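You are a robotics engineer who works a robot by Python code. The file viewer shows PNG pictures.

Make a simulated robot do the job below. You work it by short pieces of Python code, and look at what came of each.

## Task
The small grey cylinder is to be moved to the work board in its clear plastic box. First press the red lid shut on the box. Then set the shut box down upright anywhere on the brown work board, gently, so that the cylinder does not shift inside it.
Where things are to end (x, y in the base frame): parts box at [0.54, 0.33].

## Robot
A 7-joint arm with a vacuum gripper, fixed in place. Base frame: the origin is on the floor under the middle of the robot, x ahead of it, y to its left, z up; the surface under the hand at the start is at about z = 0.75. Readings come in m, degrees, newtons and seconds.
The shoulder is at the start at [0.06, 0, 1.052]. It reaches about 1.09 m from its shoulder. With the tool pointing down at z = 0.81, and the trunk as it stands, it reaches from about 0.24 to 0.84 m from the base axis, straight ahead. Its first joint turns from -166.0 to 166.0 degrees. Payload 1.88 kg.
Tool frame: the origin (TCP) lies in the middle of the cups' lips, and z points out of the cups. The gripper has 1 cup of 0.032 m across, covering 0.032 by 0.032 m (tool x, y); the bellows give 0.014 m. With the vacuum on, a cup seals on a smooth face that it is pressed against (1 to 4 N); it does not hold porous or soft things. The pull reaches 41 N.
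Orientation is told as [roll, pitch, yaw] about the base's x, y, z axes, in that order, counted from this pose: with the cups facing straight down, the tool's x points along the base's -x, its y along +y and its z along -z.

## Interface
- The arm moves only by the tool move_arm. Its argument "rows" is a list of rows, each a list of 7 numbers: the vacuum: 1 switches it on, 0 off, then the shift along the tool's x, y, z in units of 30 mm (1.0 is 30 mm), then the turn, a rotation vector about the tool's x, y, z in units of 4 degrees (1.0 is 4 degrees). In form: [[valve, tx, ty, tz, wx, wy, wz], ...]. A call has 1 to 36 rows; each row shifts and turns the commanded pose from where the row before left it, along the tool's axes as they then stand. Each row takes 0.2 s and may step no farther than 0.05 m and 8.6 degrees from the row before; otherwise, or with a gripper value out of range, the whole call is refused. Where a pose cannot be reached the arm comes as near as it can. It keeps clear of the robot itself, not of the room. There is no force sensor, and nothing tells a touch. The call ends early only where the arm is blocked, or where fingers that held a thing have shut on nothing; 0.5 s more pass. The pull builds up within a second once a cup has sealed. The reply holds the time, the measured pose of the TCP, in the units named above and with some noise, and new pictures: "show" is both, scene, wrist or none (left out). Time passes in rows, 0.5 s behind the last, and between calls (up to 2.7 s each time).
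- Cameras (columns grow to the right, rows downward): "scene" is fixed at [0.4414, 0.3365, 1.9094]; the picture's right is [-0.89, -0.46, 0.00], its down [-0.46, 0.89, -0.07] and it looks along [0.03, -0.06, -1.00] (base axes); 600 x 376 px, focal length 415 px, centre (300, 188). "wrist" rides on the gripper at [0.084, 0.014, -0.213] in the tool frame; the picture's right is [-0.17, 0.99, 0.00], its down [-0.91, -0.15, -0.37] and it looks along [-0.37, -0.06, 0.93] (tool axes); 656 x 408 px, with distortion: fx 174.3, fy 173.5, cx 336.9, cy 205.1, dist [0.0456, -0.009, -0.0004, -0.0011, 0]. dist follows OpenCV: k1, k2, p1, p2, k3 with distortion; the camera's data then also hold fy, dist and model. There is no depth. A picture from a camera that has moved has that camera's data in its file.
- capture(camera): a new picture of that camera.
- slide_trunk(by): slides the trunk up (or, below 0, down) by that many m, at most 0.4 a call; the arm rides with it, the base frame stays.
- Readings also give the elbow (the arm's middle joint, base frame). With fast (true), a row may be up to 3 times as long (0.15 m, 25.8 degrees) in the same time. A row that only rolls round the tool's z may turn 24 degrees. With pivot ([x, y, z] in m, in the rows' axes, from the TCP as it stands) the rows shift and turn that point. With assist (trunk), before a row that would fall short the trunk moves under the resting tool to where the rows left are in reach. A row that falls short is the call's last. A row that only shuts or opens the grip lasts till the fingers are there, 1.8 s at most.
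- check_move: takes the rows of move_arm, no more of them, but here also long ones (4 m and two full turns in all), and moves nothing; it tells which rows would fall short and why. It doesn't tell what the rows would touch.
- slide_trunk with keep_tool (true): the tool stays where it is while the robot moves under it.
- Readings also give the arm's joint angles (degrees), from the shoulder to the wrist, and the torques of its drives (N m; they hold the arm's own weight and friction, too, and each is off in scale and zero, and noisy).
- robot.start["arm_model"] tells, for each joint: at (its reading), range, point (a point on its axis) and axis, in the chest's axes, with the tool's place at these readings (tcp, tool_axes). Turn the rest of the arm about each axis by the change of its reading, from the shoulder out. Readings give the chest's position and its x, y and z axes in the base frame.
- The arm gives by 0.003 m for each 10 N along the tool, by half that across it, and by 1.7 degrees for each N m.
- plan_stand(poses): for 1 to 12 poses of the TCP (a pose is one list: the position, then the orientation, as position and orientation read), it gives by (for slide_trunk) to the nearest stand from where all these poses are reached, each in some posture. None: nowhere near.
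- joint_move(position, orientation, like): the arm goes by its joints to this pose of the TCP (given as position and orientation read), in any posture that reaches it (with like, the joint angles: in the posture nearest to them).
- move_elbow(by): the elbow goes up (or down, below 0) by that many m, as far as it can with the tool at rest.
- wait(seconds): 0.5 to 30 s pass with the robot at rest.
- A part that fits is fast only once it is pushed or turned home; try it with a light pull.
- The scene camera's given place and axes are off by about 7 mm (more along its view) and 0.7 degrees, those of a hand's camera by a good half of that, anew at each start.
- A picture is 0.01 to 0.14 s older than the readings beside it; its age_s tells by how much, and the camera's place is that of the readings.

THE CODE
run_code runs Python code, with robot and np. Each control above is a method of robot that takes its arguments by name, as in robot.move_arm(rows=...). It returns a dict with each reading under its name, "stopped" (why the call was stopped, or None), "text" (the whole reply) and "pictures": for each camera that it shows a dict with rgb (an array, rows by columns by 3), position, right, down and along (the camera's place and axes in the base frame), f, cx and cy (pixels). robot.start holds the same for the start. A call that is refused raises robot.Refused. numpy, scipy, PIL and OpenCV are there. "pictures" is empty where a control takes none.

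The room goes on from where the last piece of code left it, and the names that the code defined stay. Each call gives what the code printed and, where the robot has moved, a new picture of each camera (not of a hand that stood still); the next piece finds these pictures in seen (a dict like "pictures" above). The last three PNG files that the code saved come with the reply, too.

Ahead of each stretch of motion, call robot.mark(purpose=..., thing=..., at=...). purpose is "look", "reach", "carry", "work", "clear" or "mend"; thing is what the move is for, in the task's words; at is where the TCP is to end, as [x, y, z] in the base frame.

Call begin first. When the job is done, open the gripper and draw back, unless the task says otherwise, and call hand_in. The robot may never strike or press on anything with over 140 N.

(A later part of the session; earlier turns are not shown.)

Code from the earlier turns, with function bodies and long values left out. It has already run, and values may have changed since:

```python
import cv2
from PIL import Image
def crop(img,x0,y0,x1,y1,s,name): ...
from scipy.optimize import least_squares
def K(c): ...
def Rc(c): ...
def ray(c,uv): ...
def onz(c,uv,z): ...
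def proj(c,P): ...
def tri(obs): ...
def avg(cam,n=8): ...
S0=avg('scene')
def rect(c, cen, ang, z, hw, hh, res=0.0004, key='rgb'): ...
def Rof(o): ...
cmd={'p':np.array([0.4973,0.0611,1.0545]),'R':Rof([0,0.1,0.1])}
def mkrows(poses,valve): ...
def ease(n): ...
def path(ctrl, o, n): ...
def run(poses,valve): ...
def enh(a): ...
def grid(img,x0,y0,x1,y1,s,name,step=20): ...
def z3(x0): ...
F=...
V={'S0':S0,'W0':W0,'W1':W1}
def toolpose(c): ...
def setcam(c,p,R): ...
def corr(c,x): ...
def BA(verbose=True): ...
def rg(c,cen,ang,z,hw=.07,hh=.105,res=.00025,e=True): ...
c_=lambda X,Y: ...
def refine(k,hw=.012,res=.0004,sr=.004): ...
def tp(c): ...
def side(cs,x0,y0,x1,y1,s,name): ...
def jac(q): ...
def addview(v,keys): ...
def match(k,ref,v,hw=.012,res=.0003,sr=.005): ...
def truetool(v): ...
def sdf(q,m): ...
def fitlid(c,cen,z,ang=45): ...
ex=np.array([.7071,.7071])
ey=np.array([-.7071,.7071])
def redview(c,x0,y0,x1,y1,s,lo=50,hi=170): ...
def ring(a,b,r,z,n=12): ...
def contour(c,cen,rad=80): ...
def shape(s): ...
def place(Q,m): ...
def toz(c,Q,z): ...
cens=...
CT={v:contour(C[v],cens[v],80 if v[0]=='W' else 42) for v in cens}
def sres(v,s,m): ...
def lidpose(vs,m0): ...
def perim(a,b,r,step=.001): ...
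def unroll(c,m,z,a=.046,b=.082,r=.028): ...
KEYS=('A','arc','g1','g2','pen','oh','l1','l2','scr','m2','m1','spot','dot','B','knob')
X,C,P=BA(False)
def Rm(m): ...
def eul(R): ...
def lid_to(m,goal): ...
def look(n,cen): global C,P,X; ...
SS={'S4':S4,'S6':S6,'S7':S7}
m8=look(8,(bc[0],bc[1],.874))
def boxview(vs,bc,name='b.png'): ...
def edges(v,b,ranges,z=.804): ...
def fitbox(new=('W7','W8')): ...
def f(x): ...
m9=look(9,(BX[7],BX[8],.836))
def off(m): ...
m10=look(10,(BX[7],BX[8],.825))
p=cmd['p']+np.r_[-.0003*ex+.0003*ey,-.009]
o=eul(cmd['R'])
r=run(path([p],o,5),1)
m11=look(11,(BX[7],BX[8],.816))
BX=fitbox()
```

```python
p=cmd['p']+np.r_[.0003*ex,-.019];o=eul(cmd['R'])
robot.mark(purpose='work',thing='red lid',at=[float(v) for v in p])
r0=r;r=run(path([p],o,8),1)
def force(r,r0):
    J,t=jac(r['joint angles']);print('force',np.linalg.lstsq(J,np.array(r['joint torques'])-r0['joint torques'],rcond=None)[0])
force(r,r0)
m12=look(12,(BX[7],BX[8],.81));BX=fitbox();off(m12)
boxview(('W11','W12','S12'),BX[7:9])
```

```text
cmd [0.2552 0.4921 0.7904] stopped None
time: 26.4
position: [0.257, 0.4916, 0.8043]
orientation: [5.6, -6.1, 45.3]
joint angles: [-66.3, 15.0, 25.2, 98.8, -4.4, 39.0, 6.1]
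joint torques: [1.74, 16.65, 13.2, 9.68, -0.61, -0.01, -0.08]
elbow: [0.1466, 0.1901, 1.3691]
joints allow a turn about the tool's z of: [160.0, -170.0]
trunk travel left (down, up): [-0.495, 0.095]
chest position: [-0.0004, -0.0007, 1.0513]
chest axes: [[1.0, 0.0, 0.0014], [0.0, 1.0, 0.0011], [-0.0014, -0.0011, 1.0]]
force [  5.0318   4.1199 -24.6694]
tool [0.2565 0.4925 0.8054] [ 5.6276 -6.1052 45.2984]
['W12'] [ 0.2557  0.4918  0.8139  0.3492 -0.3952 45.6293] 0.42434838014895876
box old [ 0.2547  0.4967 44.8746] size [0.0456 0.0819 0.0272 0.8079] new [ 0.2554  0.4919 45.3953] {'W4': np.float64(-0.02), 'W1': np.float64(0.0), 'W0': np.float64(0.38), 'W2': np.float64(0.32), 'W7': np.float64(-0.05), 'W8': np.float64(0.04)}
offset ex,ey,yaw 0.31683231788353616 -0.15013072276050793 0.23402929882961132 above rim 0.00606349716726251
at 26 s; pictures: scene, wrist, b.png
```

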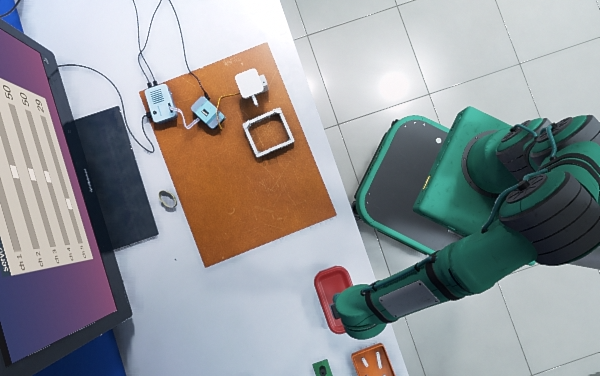

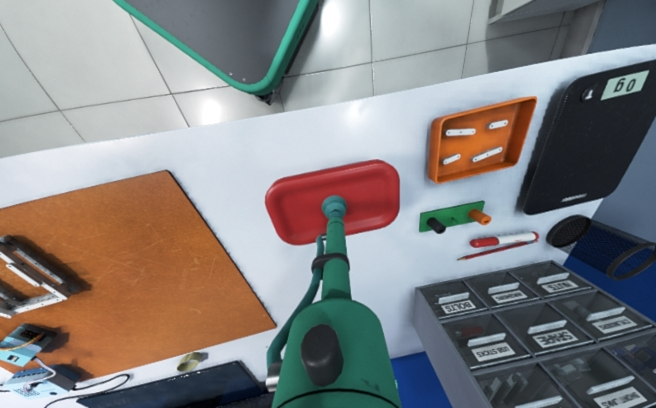

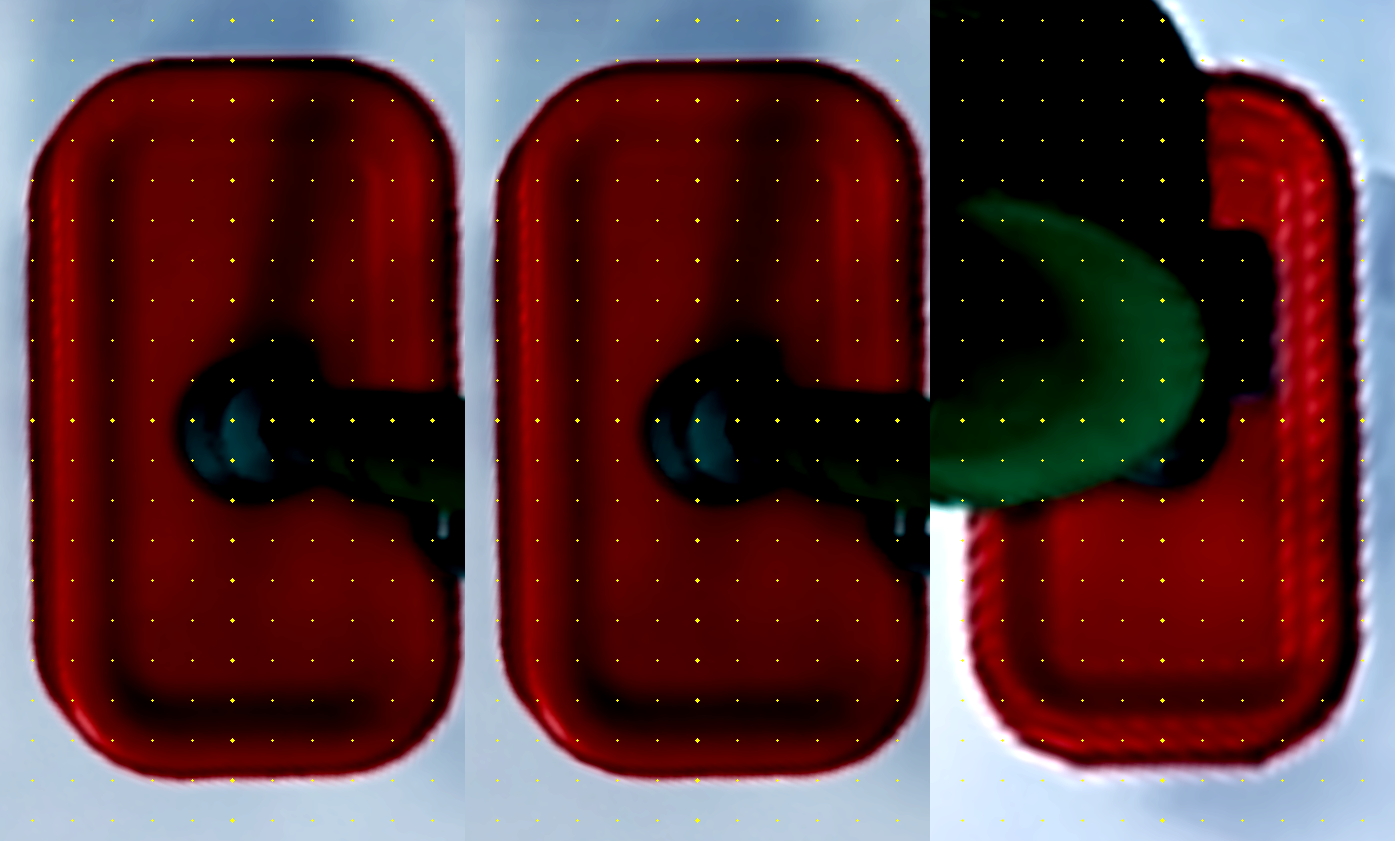

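```python
p=cmd['p']+np.r_[0,0,-.007]
robot.mark(purpose='work',thing='red lid',at=[float(v) for v in p])
r=run(path([p],o,4),1);force(r,r0)
m13=look(13,(BX[7],BX[8],.81));BX=fitbox();off(m13)
for v in('W10','W11','W12','W13'): lidpose([v],m13)
side([V['W11'],V['W13']],255,145,410,255,5,'a.png')
```

```text
cmd [0.2552 0.4921 0.7834] stopped None
time: 27.6
position: [0.2573, 0.4943, 0.7999]
orientation: [5.6, -6.1, 45.3]
joint angles: [-66.4, 15.4, 25.4, 98.6, -4.1, 38.4, 6.3]
joint torques: [0.73, 18.91, 15.31, 11.54, -0.57, 0.3, -0.01]
elbow: [0.1444, 0.1948, 1.3636]
joints allow a turn about the tool's z of: [160.0, -170.0]
trunk travel left (down, up): [-0.495, 0.095]
chest position: [-0.0004, -0.0008, 1.0513]
chest axes: [[1.0, 0.0, 0.0015], [0.0, 1.0, 0.0013], [-0.0015, -0.0013, 1.0]]
force [  3.0633   3.9243 -28.4211]
tool [0.2564 0.4938 0.8007] [ 5.6105 -6.2006 45.3313]
['W13'] [ 0.2556  0.4923  0.8144  0.3804  0.185  45.6066] 0.5339222191423963
box old [ 0.2546  0.4968 44.8749] size [0.0456 0.0819 0.0273 0.8081] new [ 0.2553  0.4919 45.3951] {'W4': np.float64(-0.02), 'W1': np.float64(0.0), 'W0': np.float64(0.37), 'W2': np.float64(0.31), 'W7': np.float64(-0.05), 'W8': np.float64(0.04)}
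offset ex,ey,yaw 0.46709112426949345 0.17207861162304486 0.2114695623207652 above rim 0.006253823472400666
['W10'] [ 0.2558  0.4916  0.825  -0.1006 -0.0388 45.594 ] 0.4636256481883004
['W11'] [ 0.2548  0.4913  0.8158  0.4109  0.1302 45.6439] 0.42995405601221354
['W12'] [ 0.2556  0.4918  0.8142  0.3506 -0.4133 45.6272] 0.4249903713270951
['W13'] [ 0.2556  0.4923  0.8144  0.3804  0.185  45.6066] 0.5339222191423963
at 28 s; pictures: scene, wrist, a.png
```

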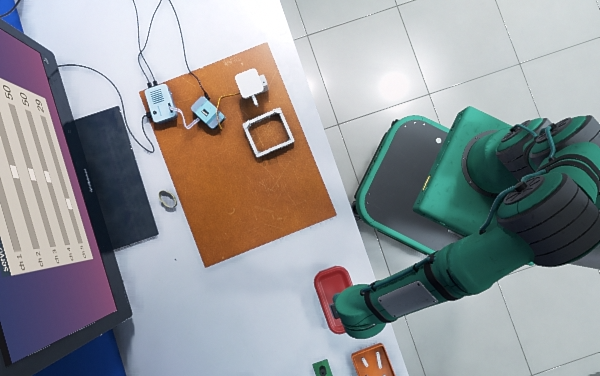

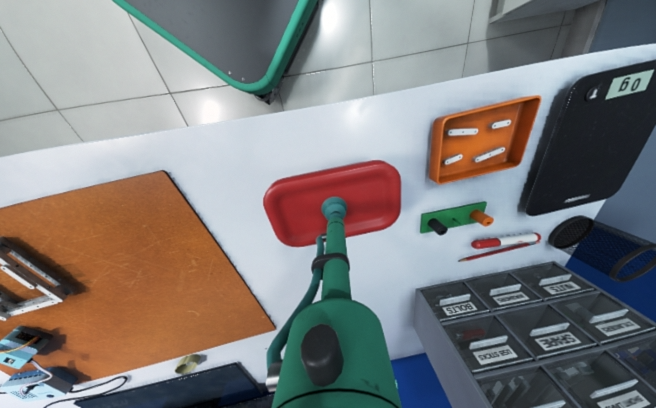

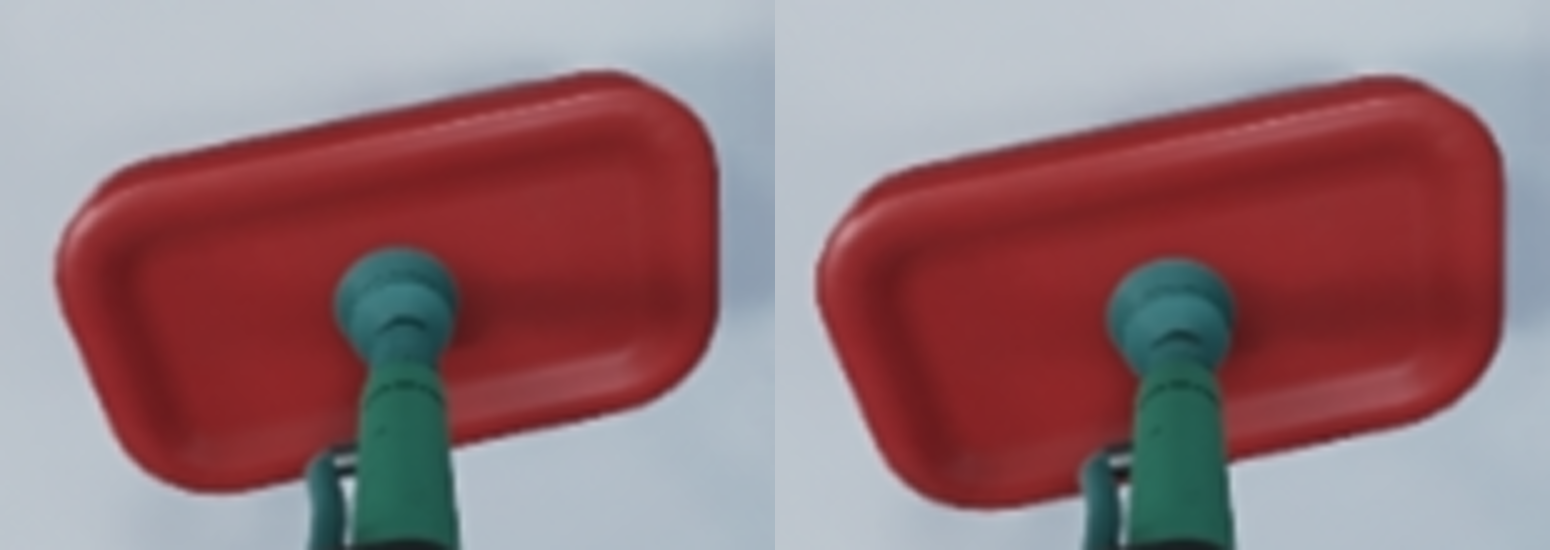

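```python
p=cmd['p']+np.r_[-.0003,-.0006,-.010]
robot.mark(purpose='work',thing='red lid',at=[float(v) for v in p])
r=run(path([p],o,5),1);force(r,r0)
m14=look(14,(BX[7],BX[8],.81));BX=fitbox();off(m14)
for v in('W11','W12','W13','W14'): lidpose([v],m13)
side([V['W13'],V['W14']],255,145,410,255,5,'a.png')
```

```text
cmd [0.2549 0.4915 0.7734] stopped None
time: 28.7
position: [0.2565, 0.4939, 0.7984]
orientation: [5.6, -6.5, 45.4]
joint angles: [-66.4, 15.7, 25.6, 98.4, -4.0, 37.7, 6.4]
joint torques: [2.29, 28.03, 22.71, 14.73, -1.03, -0.87, 0.01]
elbow: [0.1467, 0.1976, 1.3692]
joints allow a turn about the tool's z of: [160.0, -170.0]
trunk travel left (down, up): [-0.495, 0.095]
chest position: [-0.003, -0.0026, 1.052]
chest axes: [[1.0, 0.0001, 0.0023], [-0.0001, 1.0, 0.0025], [-0.0023, -0.0025, 1.0]]
force [  7.8523   8.0519 -48.5255]
tool [0.2566 0.4946 0.7991] [ 5.6307 -6.5035 45.3477]
['W14'] [ 0.2556  0.4926  0.8148  0.34    0.079  45.6825] 0.5011960663442429
box old [ 0.2544  0.4967 44.872 ] size [0.0456 0.0819 0.0272 0.8085] new [ 0.2552  0.4919 45.3975] {'W4': np.float64(-0.02), 'W1': np.float64(0.01), 'W0': np.float64(0.38), 'W2': np.float64(0.28), 'W7': np.float64(-0.06), 'W8': np.float64(0.04)}
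offset ex,ey,yaw 0.7473002938059281 0.33688467508810355 0.28498557166709304 above rim 0.0062799004333902175
['W11'] [ 0.2546  0.4913  0.8162  0.4129  0.1163 45.6414] 0.4310405864229427
['W12'] [ 0.2555  0.4918  0.8146  0.351  -0.4243 45.6239] 0.42595137055134186
['W13'] [ 0.2555  0.4923  0.8148  0.3836  0.1693 45.6038] 0.5352530477007843
['W14'] [ 0.2556  0.4926  0.8148  0.34    0.079  45.6825] 0.5011960632751696
at 29 s; pictures: scene, wrist, a.png
```

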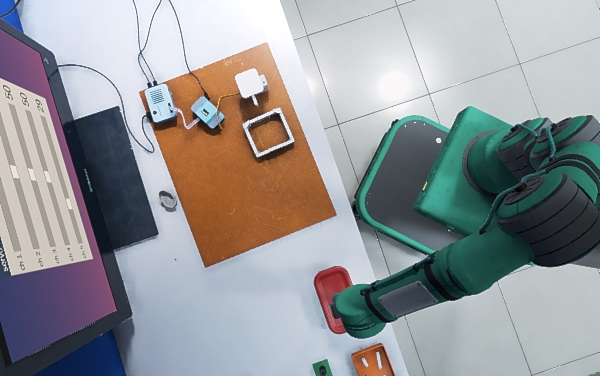

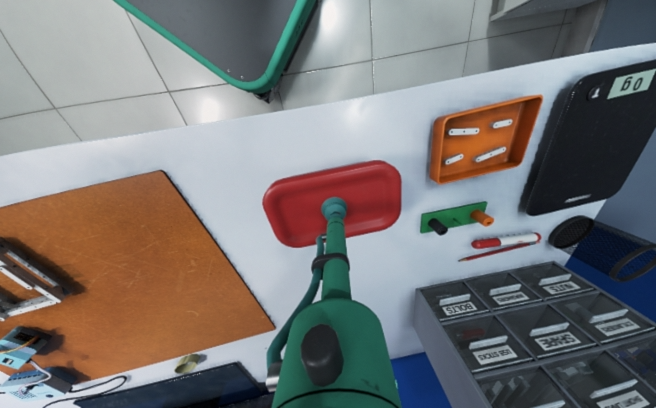

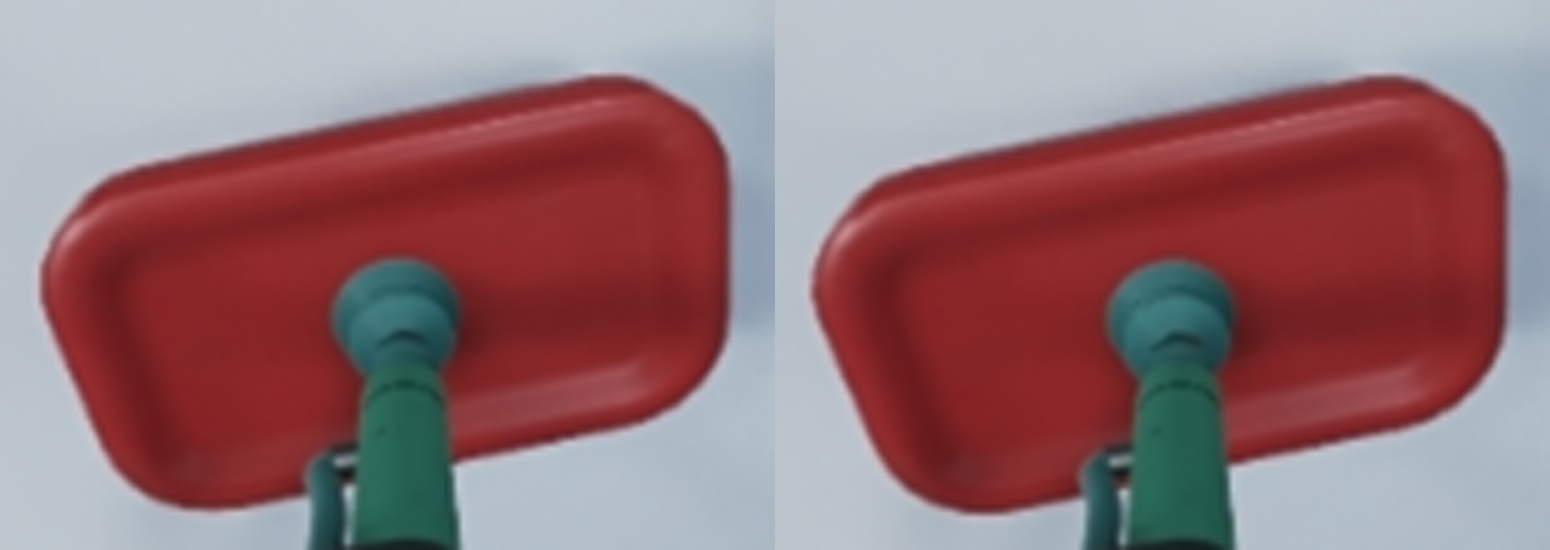

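```python
robot.mark(purpose='carry',thing='parts box',at=[0.256,0.493,0.829])
r=run(path([(0.256,0.4932,0.795),(0.256,0.4932,0.80),(0.256,0.4932,0.829)],o,12),1);force(r,r0)
m15=look(15,(BX[7],BX[8],.845));BX=fitbox();off(m15)
side([V['W9'],V['W15']],255,135,410,255,5,'a.png');side([SS['S9'],SS['S14'],SS['S15']],295,250,385,350,6,'b.png')
```

```text
cmd [0.256  0.4932 0.829 ] stopped None
time: 31.3
position: [0.2555, 0.4931, 0.8302]
orientation: [5.9, -5.9, 45.4]
joint angles: [-66.1, 12.9, 23.9, 99.0, -5.0, 42.6, 4.8]
joint torques: [0.09, 4.72, 3.27, 4.77, -0.28, 1.18, -0.03]
elbow: [0.1399, 0.179, 1.3795]
joints allow a turn about the tool's z of: [160.0, -170.0]
trunk travel left (down, up): [-0.495, 0.095]
chest position: [-0.0001, -0.0008, 1.0513]
chest axes: [[1.0, 0.0, 0.0006], [0.0, 1.0, -0.0002], [-0.0006, 0.0002, 1.0]]
force [ 0.0737 -0.2561  1.0283]
tool [0.2562 0.4937 0.831 ] [ 6.0424 -5.8409 45.3551]
['W15'] [ 0.2553  0.492   0.8445  0.9834  0.8455 45.6612] 0.4671938980871941
box old [ 0.2545  0.4967 44.8792] size [0.0456 0.0819 0.0272 0.8086] new [ 0.2552  0.4918 45.4064] {'W4': np.float64(-0.02), 'W1': np.float64(0.01), 'W0': np.float64(0.37), 'W2': np.float64(0.28), 'W7': np.float64(-0.06), 'W8': np.float64(0.04)}
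offset ex,ey,yaw -0.0754095070622568 0.29290564557398996 0.2548609350571098 above rim 0.035841896644943305
at 31 s; pictures: scene, wrist, a.png, b.png
```

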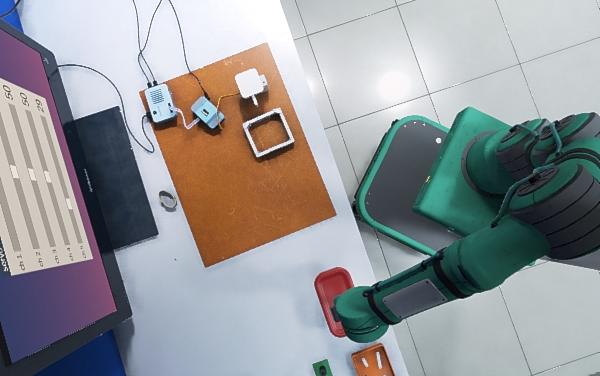

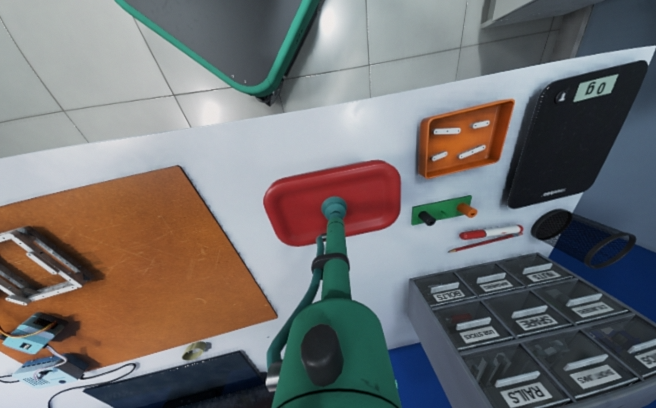

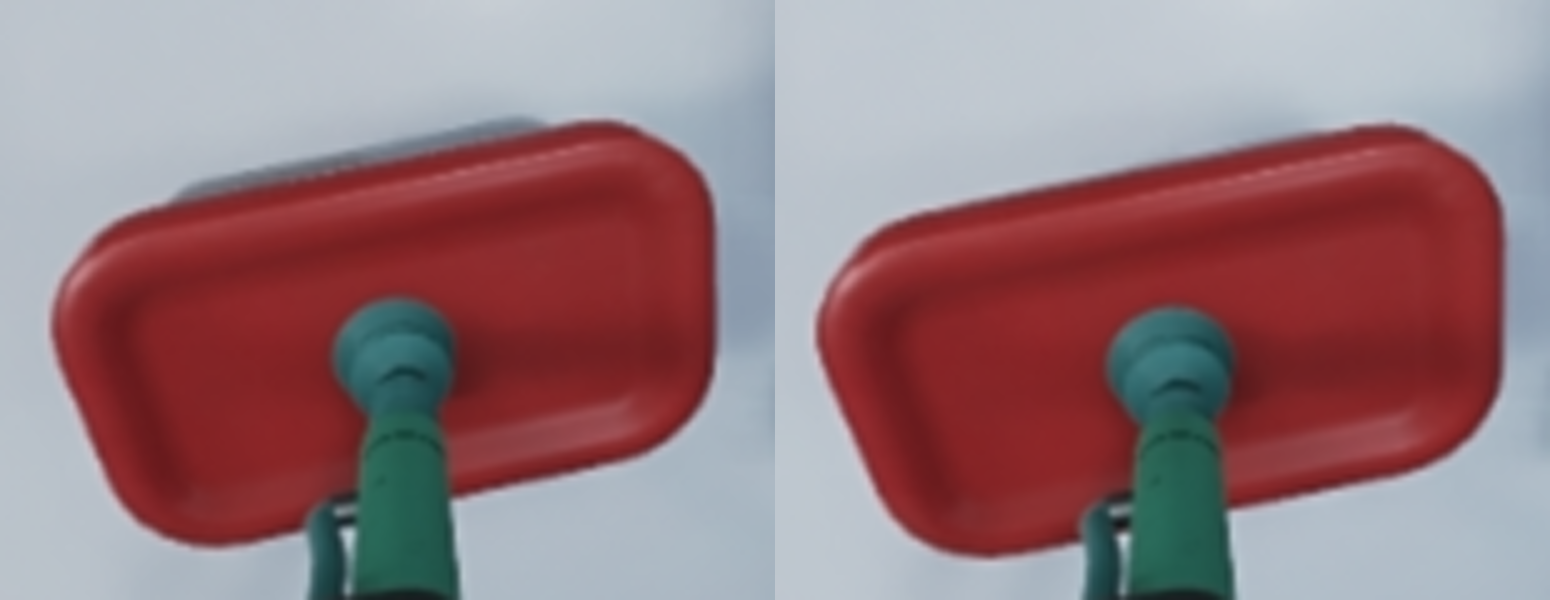

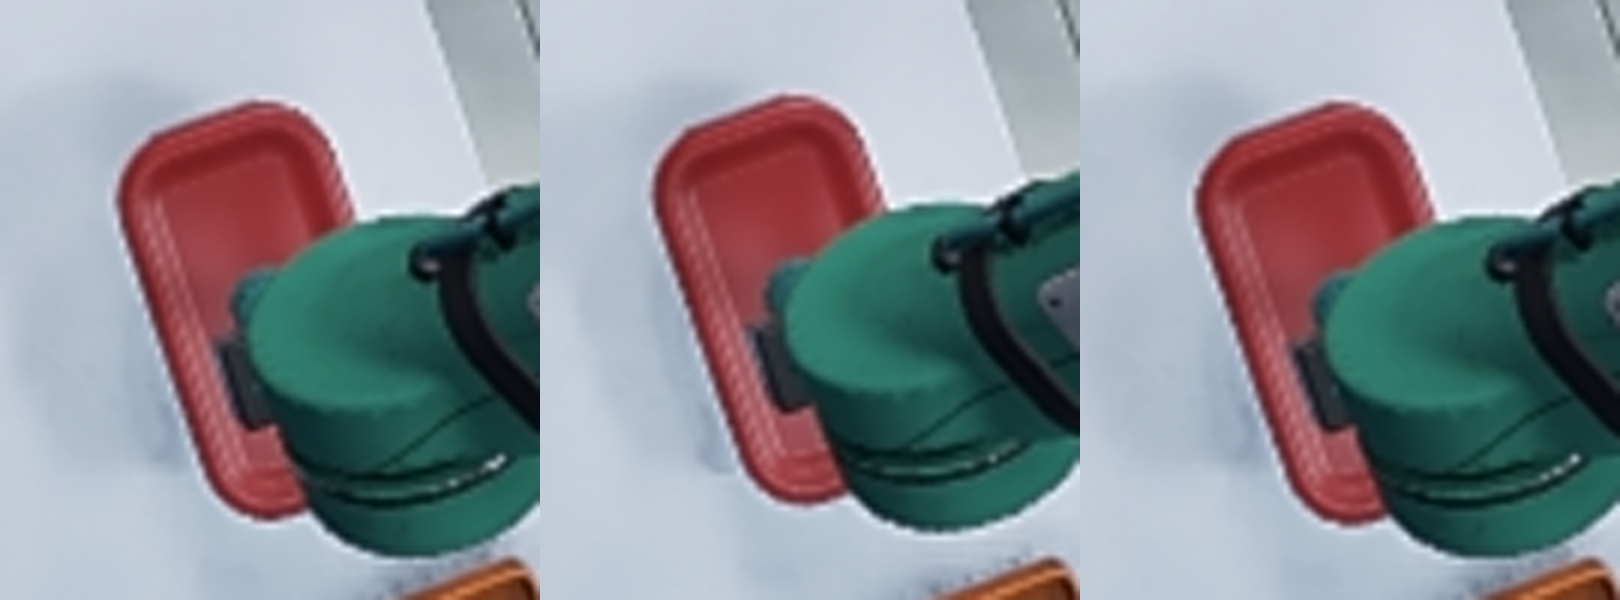

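```python
p,o=lid_to(m15,np.array([.54,.33,.831,.35,.1,45.6]));print(p,o)
a=cmd['p'];ps=path([a+(p-a)*.25+[0,0,.018],p-(p-a)*.04+[0,0,.03],p],o,22)
print(robot.check_move(rows=mkrows(ps,1))['text'])
robot.mark(purpose='carry',thing='parts box',at=[float(v) for v in p])
r=run(ps,1)
KEYS=KEYS+('C',)
m16=look(16,(.54,.33,.831))
print(P['dot'],X[12])
side([V['W15'],V['W16']],255,135,410,255,5,'a.png');crop(SS['S16']['rgb'],200,110,400,350,4,'b.png')
```

```text
[0.5409 0.3313 0.8156] [ 5.4143 -6.5091 45.5852]
every row is in reach
cmd [0.5409 0.3313 0.8156] stopped None
time: 36.0
position: [0.5419, 0.3297, 0.8177]
orientation: [5.4, -6.4, 45.5]
joint angles: [-30.8, 23.4, 21.3, 87.3, -3.3, 50.7, -35.5]
joint torques: [0.22, 2.53, 2.88, 4.78, -0.86, 0.23, -0.03]
elbow: [0.27, 0.1261, 1.3493]
joints allow a turn about the tool's z of: [200.0, -130.0]
trunk travel left (down, up): [-0.495, 0.095]
chest position: [-0.0001, -0.0007, 1.0513]
chest axes: [[1.0, 0.0, 0.0005], [0.0, 1.0, -0.0003], [-0.0005, 0.0003, 1.0]]
Traceback (most recent call last):
  File "code31", line 8, in <module>
    m16=look(16,(.54,.33,.831))
  File "code21", line 16, in look
    for k in KEYS: match(k,'W4',w)
                   ~~~~~^^^^^^^^^^
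  File "code14", line 10, in match
    z=P[k][2];q=onz(C[ref],F[k][ref],z)[0]
                           ~~~~^^^^^
KeyError: 'W4'
at 36 s; pictures: scene, wrist
```

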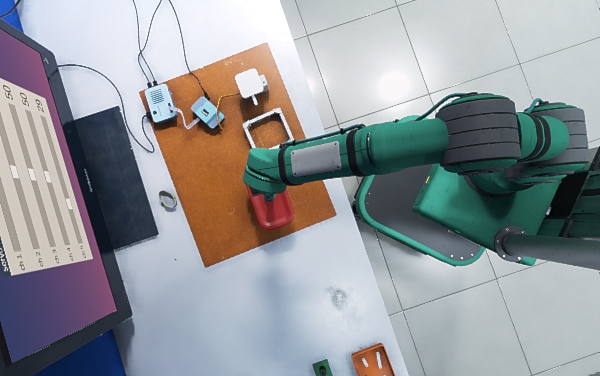

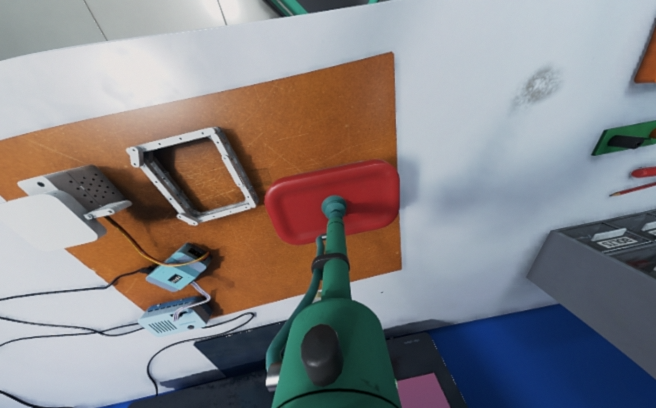

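```python
KEYS=KEYS[:-1]
m16=look(16,(.54,.33,.831));lidpose(['W14'],m14)
print(P['dot'],X[12],[k for k in F if 'W16' in F[k]])
side([V['W15'],V['W16']],255,135,410,255,5,'a.png');crop(SS['S16']['rgb'],200,110,400,350,4,'b.png')
```

```text
tool [0.5414 0.3312 0.8175] [ 5.3978 -6.5156 45.53  ]
['W16'] [ 0.5407  0.3271  0.8326  3.4367  3.2205 48.1033] 3.1024457592422077
['W14'] [ 0.2553  0.4923  0.8158  0.3564  0.0357 45.736 ] 0.5025998868745467
[0.703  0.6021 0.7498] 0.7527863587327915 ['A', 'B', 'dot', 'm1', 'm2', 'scr', 'knob', 'g1', 'g2', 'pen']
at 36 s; pictures: a.png, b.png
```

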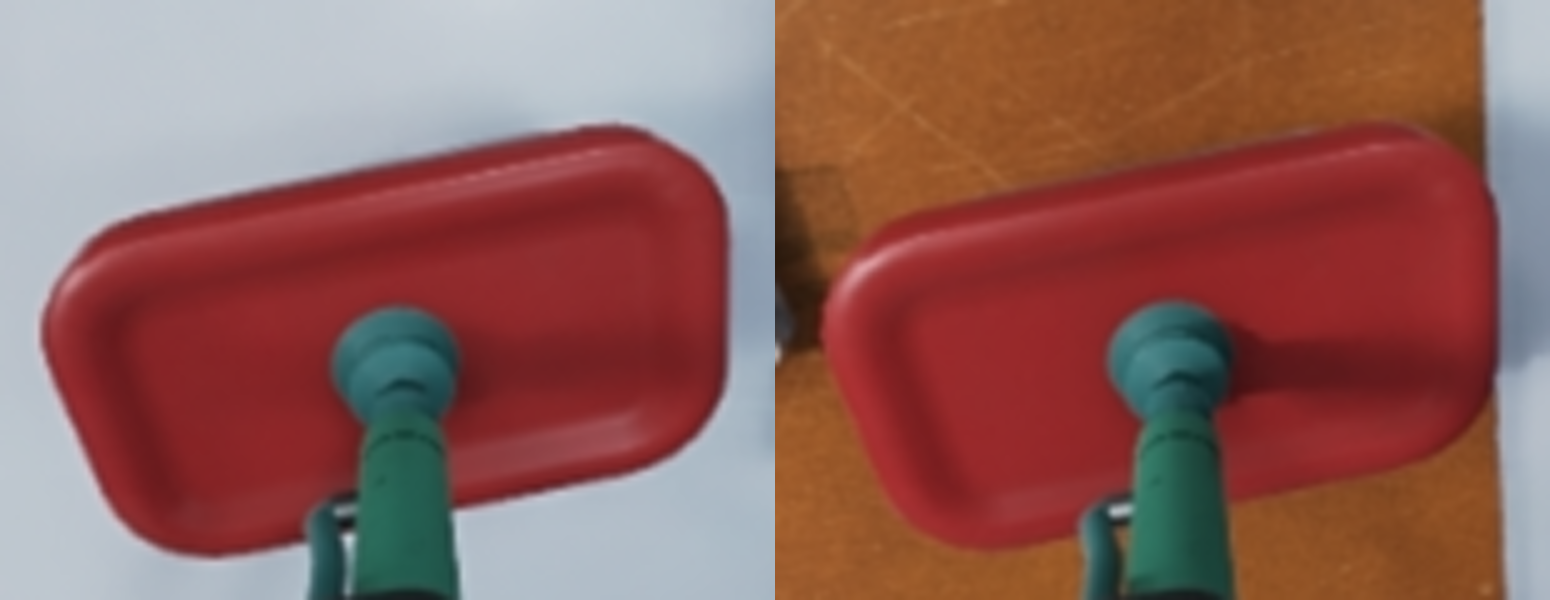

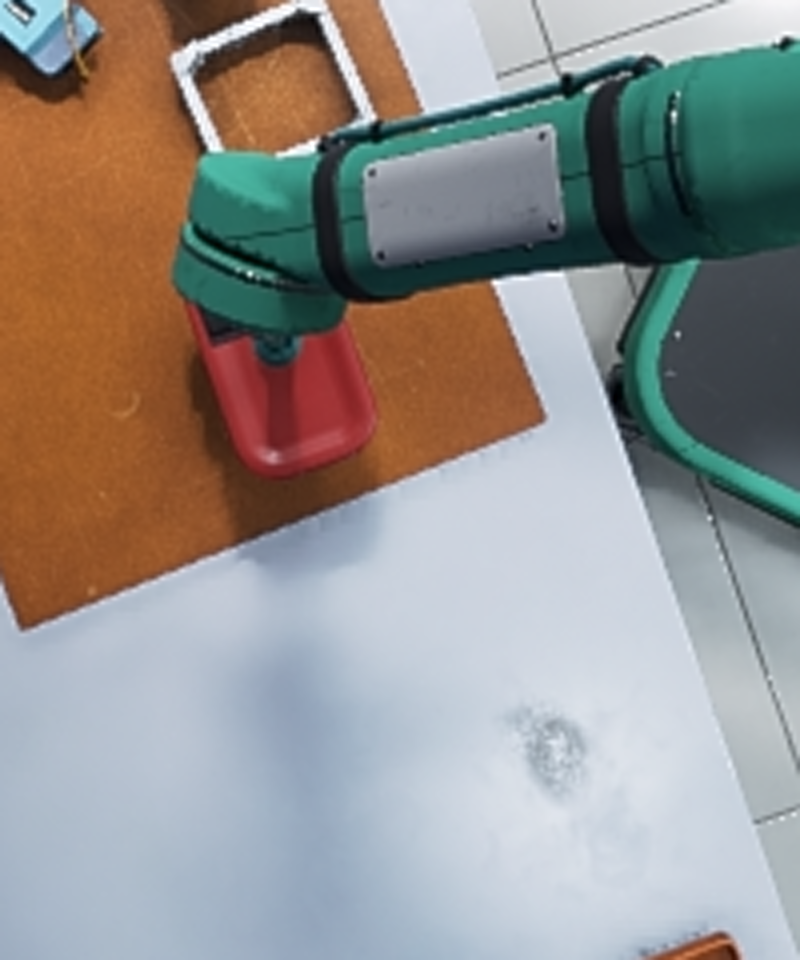

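```python
contour_old=contour
def contour(c,cen,rad=80):
    u,v=proj(c,cen)[0].astype(int);x0,y0=max(u-rad,0),max(v-rad,0);s=6
    a=cv2.resize(c['rgbf'][y0:v+rad,x0:u+rad],None,fx=s,fy=s,interpolation=cv2.INTER_CUBIC)
    R,G,B=a[...,0],a[...,1],a[...,2]
    red=((R-G>36)&((G-B)<0.2*(R-B))).astype(np.uint8)
    red=cv2.morphologyEx(red,cv2.MORPH_OPEN,cv2.getStructuringElement(cv2.MORPH_ELLIPSE,(41,41)))
    cs=max(cv2.findContours(red,cv2.RETR_EXTERNAL,cv2.CHAIN_APPROX_NONE)[0],key=cv2.contourArea)[:,0].astype(float)
    im=np.clip(a,0,255).astype(np.uint8).copy();im[cs[:,1].astype(int),cs[:,0].astype(int)]=(0,255,255);Image.fromarray(im).save('c%d.png'%rad)
    return (cs+.5)/s-.5+[x0,y0]
for v in('W15','W16'):
    CT[v]=contour(C[v],cens[v],85);m16=lidpose([v],[*cens[v],0,0,45])
```

```text
['W15'] [ 0.2553  0.4917  0.8452  0.8518  1.3051 45.5446] 0.5873936128028345
['W16'] [ 0.5405  0.3286  0.8292  1.2772  0.8358 46.5677] 1.1312398700082065
at 36 s; pictures: c85.png
```

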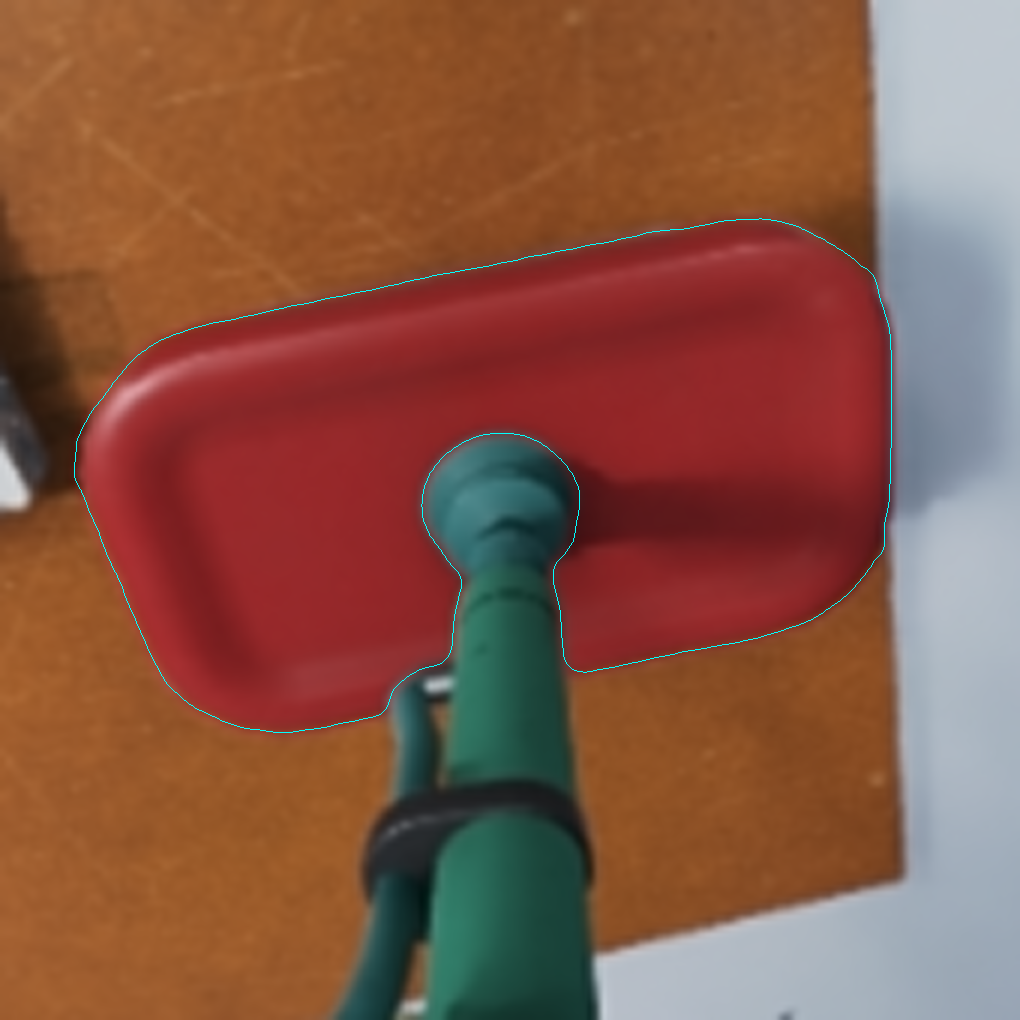

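```python
r0=r;p=cmd['p']+[0,0,-.0135]
robot.mark(purpose='carry',thing='parts box',at=[float(v) for v in p])
r=run(path([p],o,10),1);force(r,r0)
m17=look(17,(.54,.33,.82));lidpose(['W14'],m14);print(P['dot'],X[12])
side([V['W16'],V['W17']],235,135,430,255,4,'a.png')
```

```text
cmd [0.5409 0.3313 0.8021] stopped None
time: 38.2
position: [0.5409, 0.3306, 0.8099]
orientation: [5.2, -6.8, 45.6]
joint angles: [-30.9, 23.9, 21.8, 87.2, -2.9, 49.5, -35.2]
joint torques: [0.01, 8.62, 7.08, 6.39, -0.69, -0.13, -0.08]
elbow: [0.275, 0.1263, 1.3409]
joints allow a turn about the tool's z of: [200.0, -130.0]
trunk travel left (down, up): [-0.495, 0.095]
chest position: [-0.0006, -0.0007, 1.052]
chest axes: [[1.0, 0.0, 0.0011], [0.0, 1.0, 0.0001], [-0.0011, -0.0001, 1.0]]
force [  2.9723   2.7692 -11.7955]
tool [0.5419 0.3307 0.8093] [ 5.2857 -6.6831 45.5742]
['W17'] [ 0.5406  0.3285  0.8207  0.7602  1.3742 46.3799] 0.8451201875945724
['W14'] [ 0.2553  0.4923  0.8155  0.3529  0.0229 45.7286] 0.5020509566172608
[0.7032 0.6022 0.7497] 0.7522287175787332
at 38 s; pictures: scene, wrist, c85.png, c42.png, a.png
```

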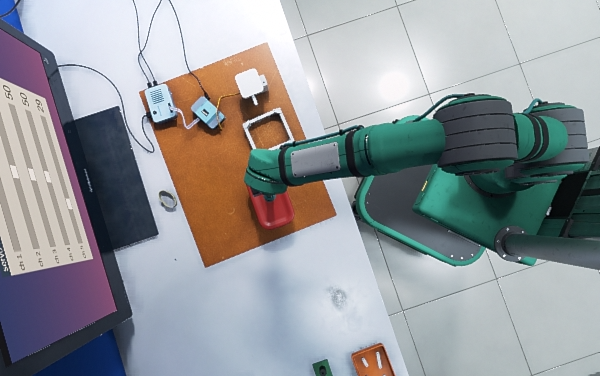

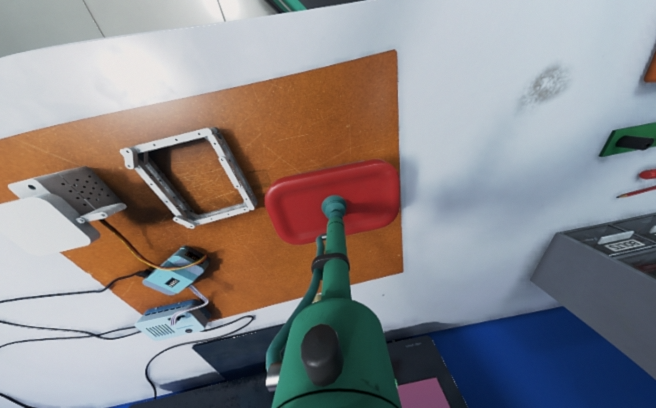

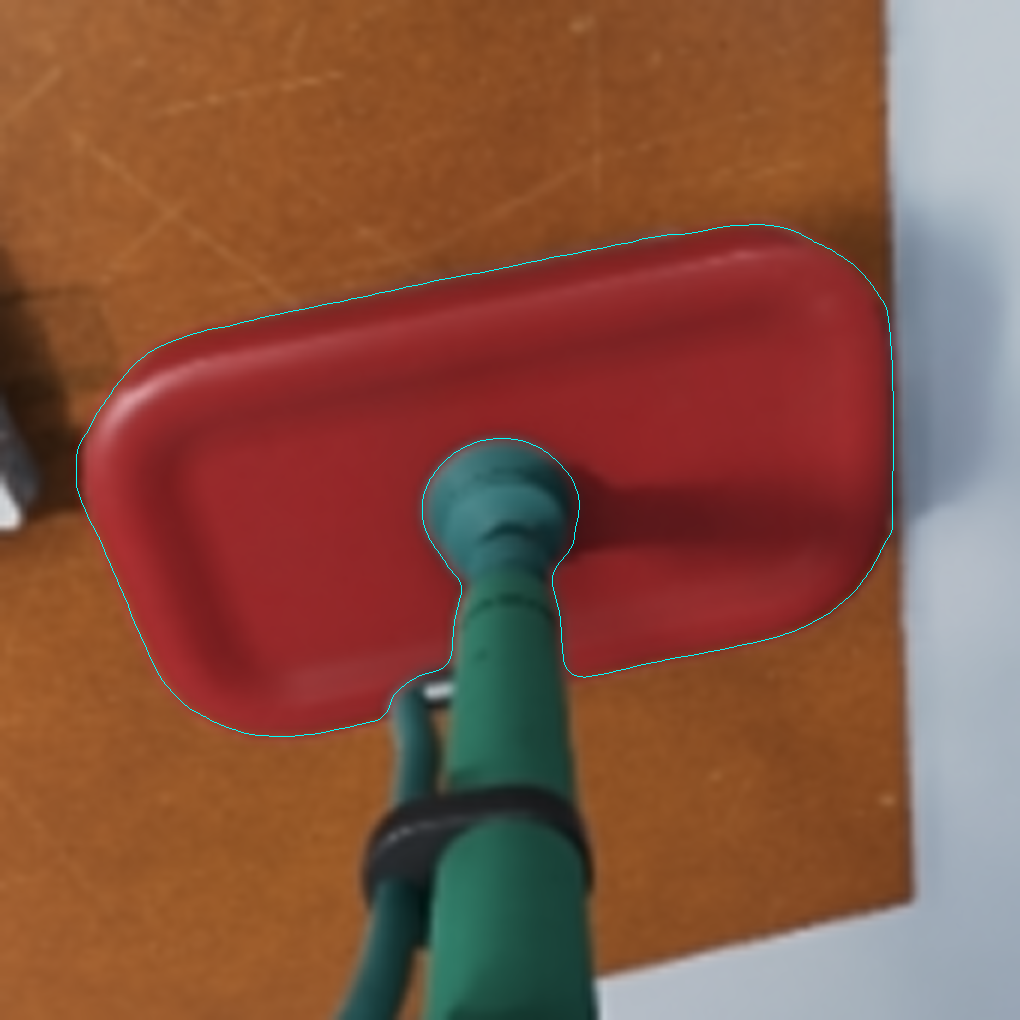

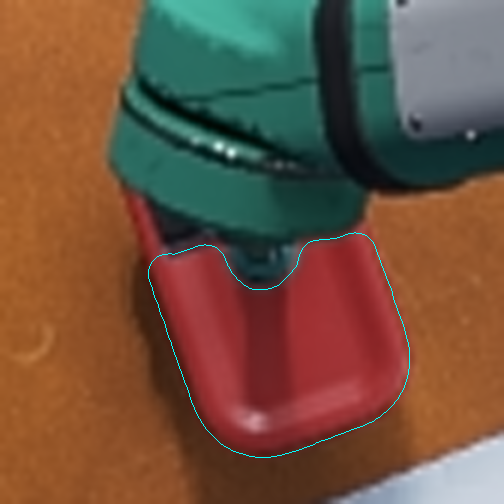

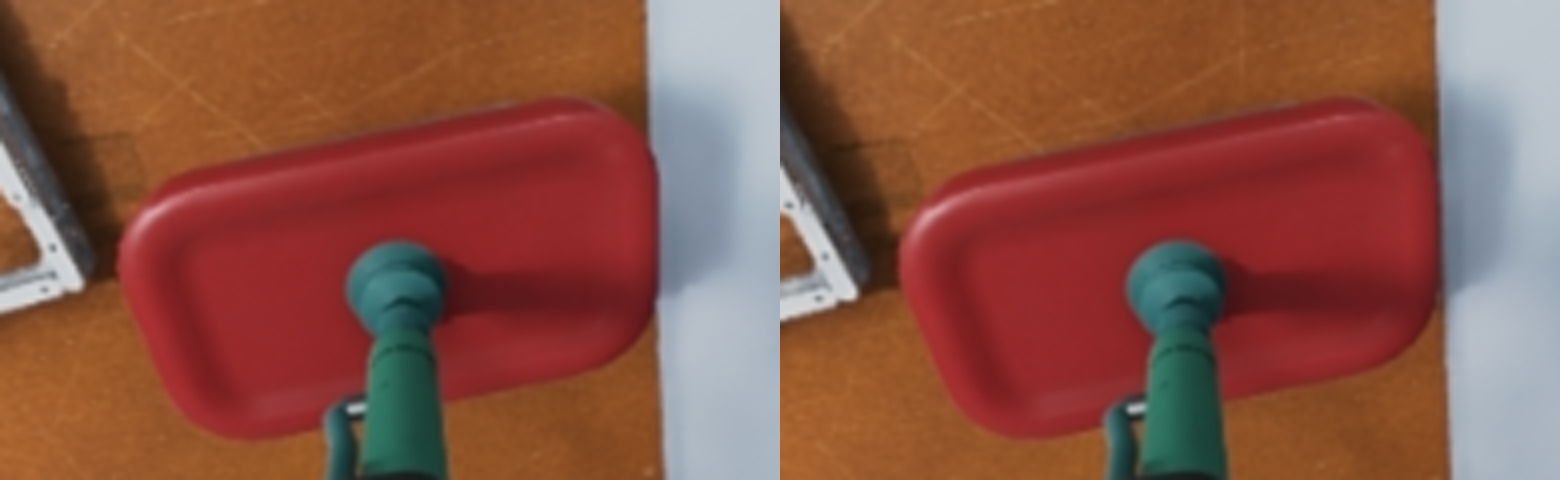

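```python
robot.mark(purpose='clear',thing='parts box',at=[0.37,0.13,0.90])
p0,Rq=cmd['p'].copy(),cmd['R'].copy()
ps=[(p0,Rq)]*5+[(p0-Rq[:,2]*d,Rq) for d in(.002,.005,.009,.014,.020,.028)]
cmd['p']=ps[-1][0].copy();a=cmd['p']
old=ease
def ease(n):
    t=np.arange(1,n+1)/n;return t*t*(3-2*t)+.33*t*(1-t)**2
ps+=path([a-Rq[:,2]*.06,(0.49,0.27,0.905),(0.37,0.13,0.90)],[0,0,45],11);ease=old;cmd['p']=p0
t=robot.check_move(rows=mkrows(ps,0))['text'];print(t)
if t.startswith('every row'):
    r=run(ps,0)
    WF=avg('wrist',24);SF=avg('scene',12);cw=corr(WF,X[:6]);cs=corr(SF,X[6:12])
    u,v=proj(cw,(.54,.33,.79))[0].astype(int);crop(WF['rgb'],u-55,v-40,u+55,v+40,10,'a.png')
    side([S0,SF],100,20,420,376,2.5,'b.png')
```

```text
every row is in reach
cmd [0.37 0.13 0.9 ] stopped None
time: 43.5
position: [0.3715, 0.1293, 0.9026]
orientation: [0.2, -0.2, 44.9]
joint angles: [-22.2, -13.2, 22.7, 122.9, -14.3, 55.3, -37.6]
joint torques: [0.29, -6.95, -12.26, -9.06, -0.04, 0.02, -0.06]
elbow: [0.0843, 0.0084, 1.4391]
joints allow a turn about the tool's z of: [210.0, -130.0]
trunk travel left (down, up): [-0.495, 0.095]
chest position: [0.0011, 0.0012, 1.0558]
chest axes: [[1.0, 0.0, 0.0], [0.0, 1.0, -0.0005], [0.0, 0.0005, 1.0]]
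at 44 s; pictures: scene, wrist, a.png, b.png
```

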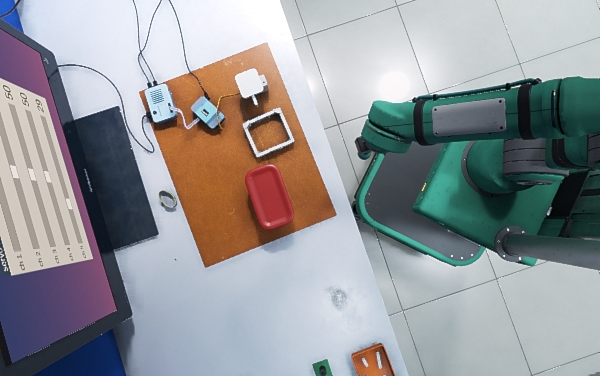

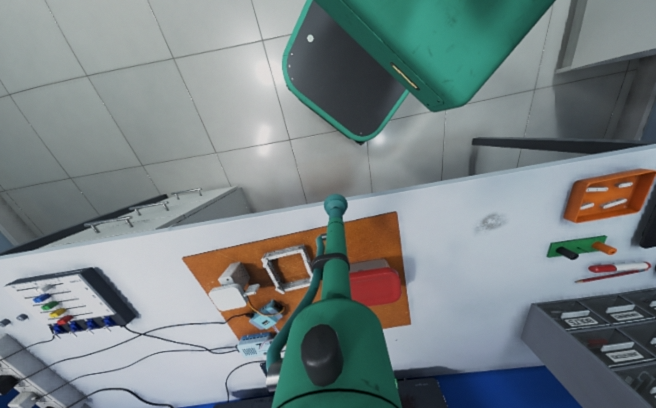

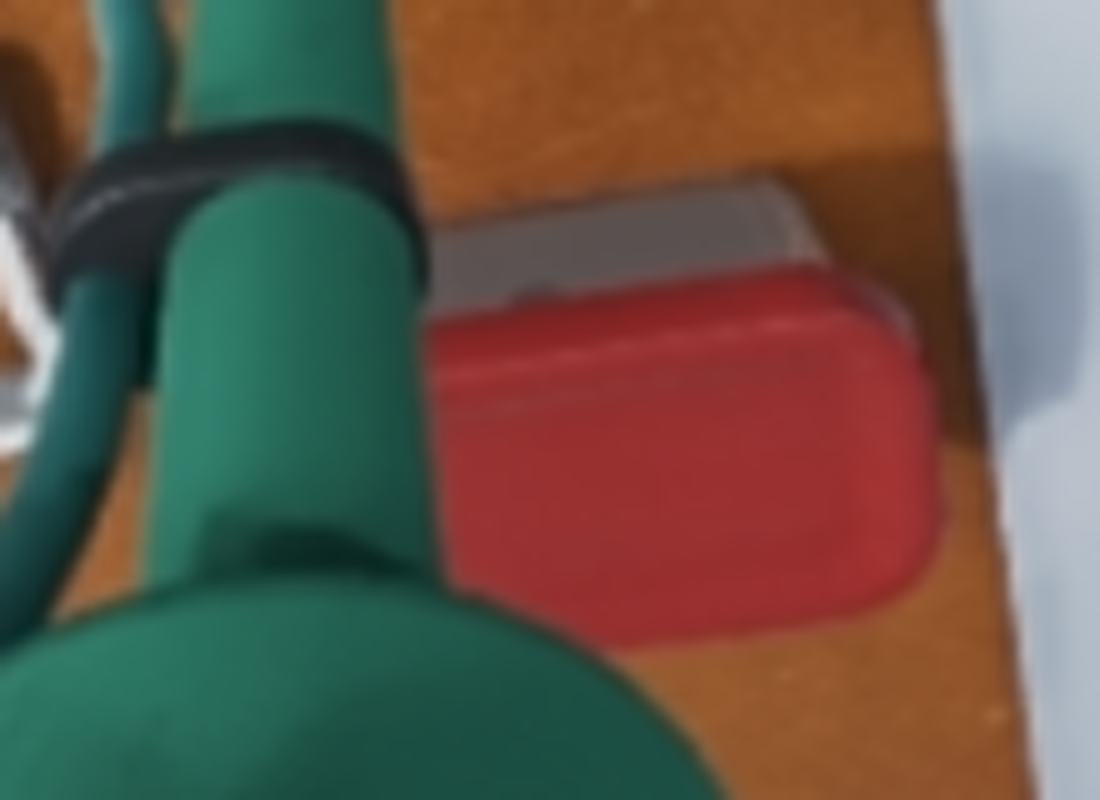

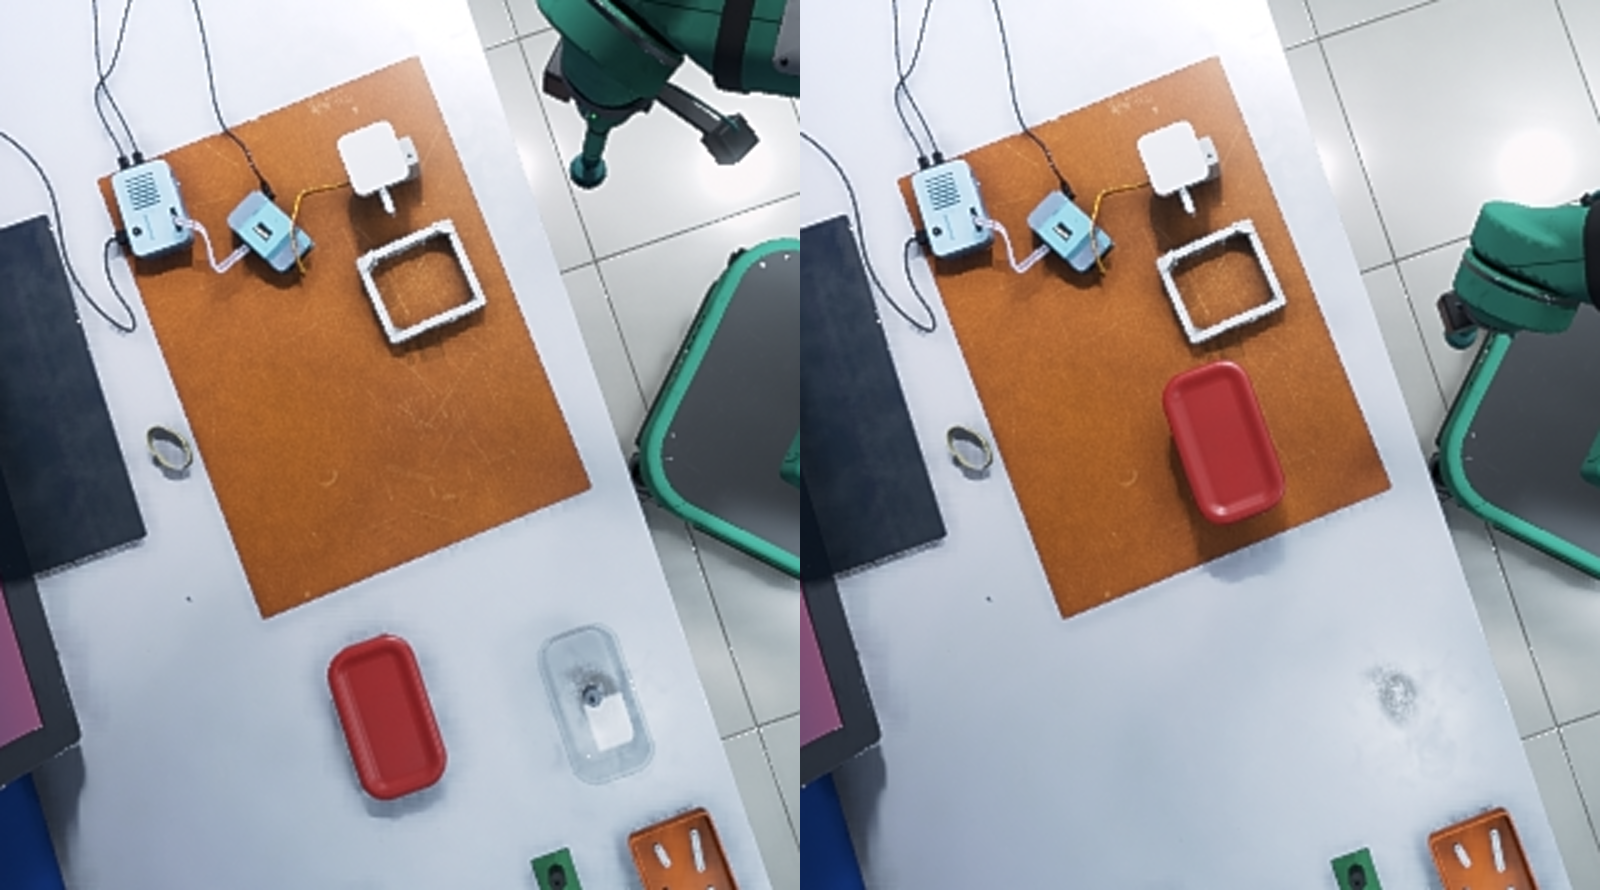

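```python
ct=contour(cs,(.54,.33,.82),42);q=onz(cs,ct,.82)
m=least_squares(lambda m:sdf(q,m)/.0005,[.54,.33,45,.049,.085,.03],loss='soft_l1',x_scale=[.001,.001,1,.001,.001,.001]).x;print('box',m)
ft=onz(cw,(u-55+53.5-.5,v-40+28.6-.5),X[12]+.003)[0];d=ft[:2]-m[:2];print('near edge of cylinder foot from box centre, mm',d@ex*1e3,d@ey*1e3)
d=onz(C['W4'],F['cyl']['W4'],.78)[0][:2]-BX[:2];print('bore at start',d@ex*1e3,d@ey*1e3)
```

```text
box [ 0.5402  0.3297 45.2835  0.0493  0.0855  0.0324]
near edge of cylinder foot from box centre, mm -7.802156171853019 0.21201875587163063
bore at start 0.007812684880144274 -0.6352517304824402
at 44 s; pictures: c42.png
```

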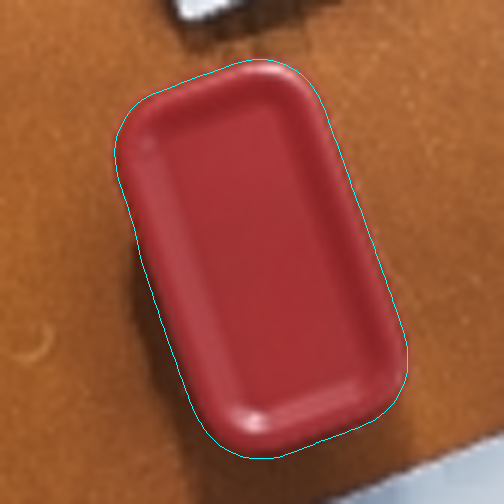

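Request:
hand_in()

```text
Handed in.
```

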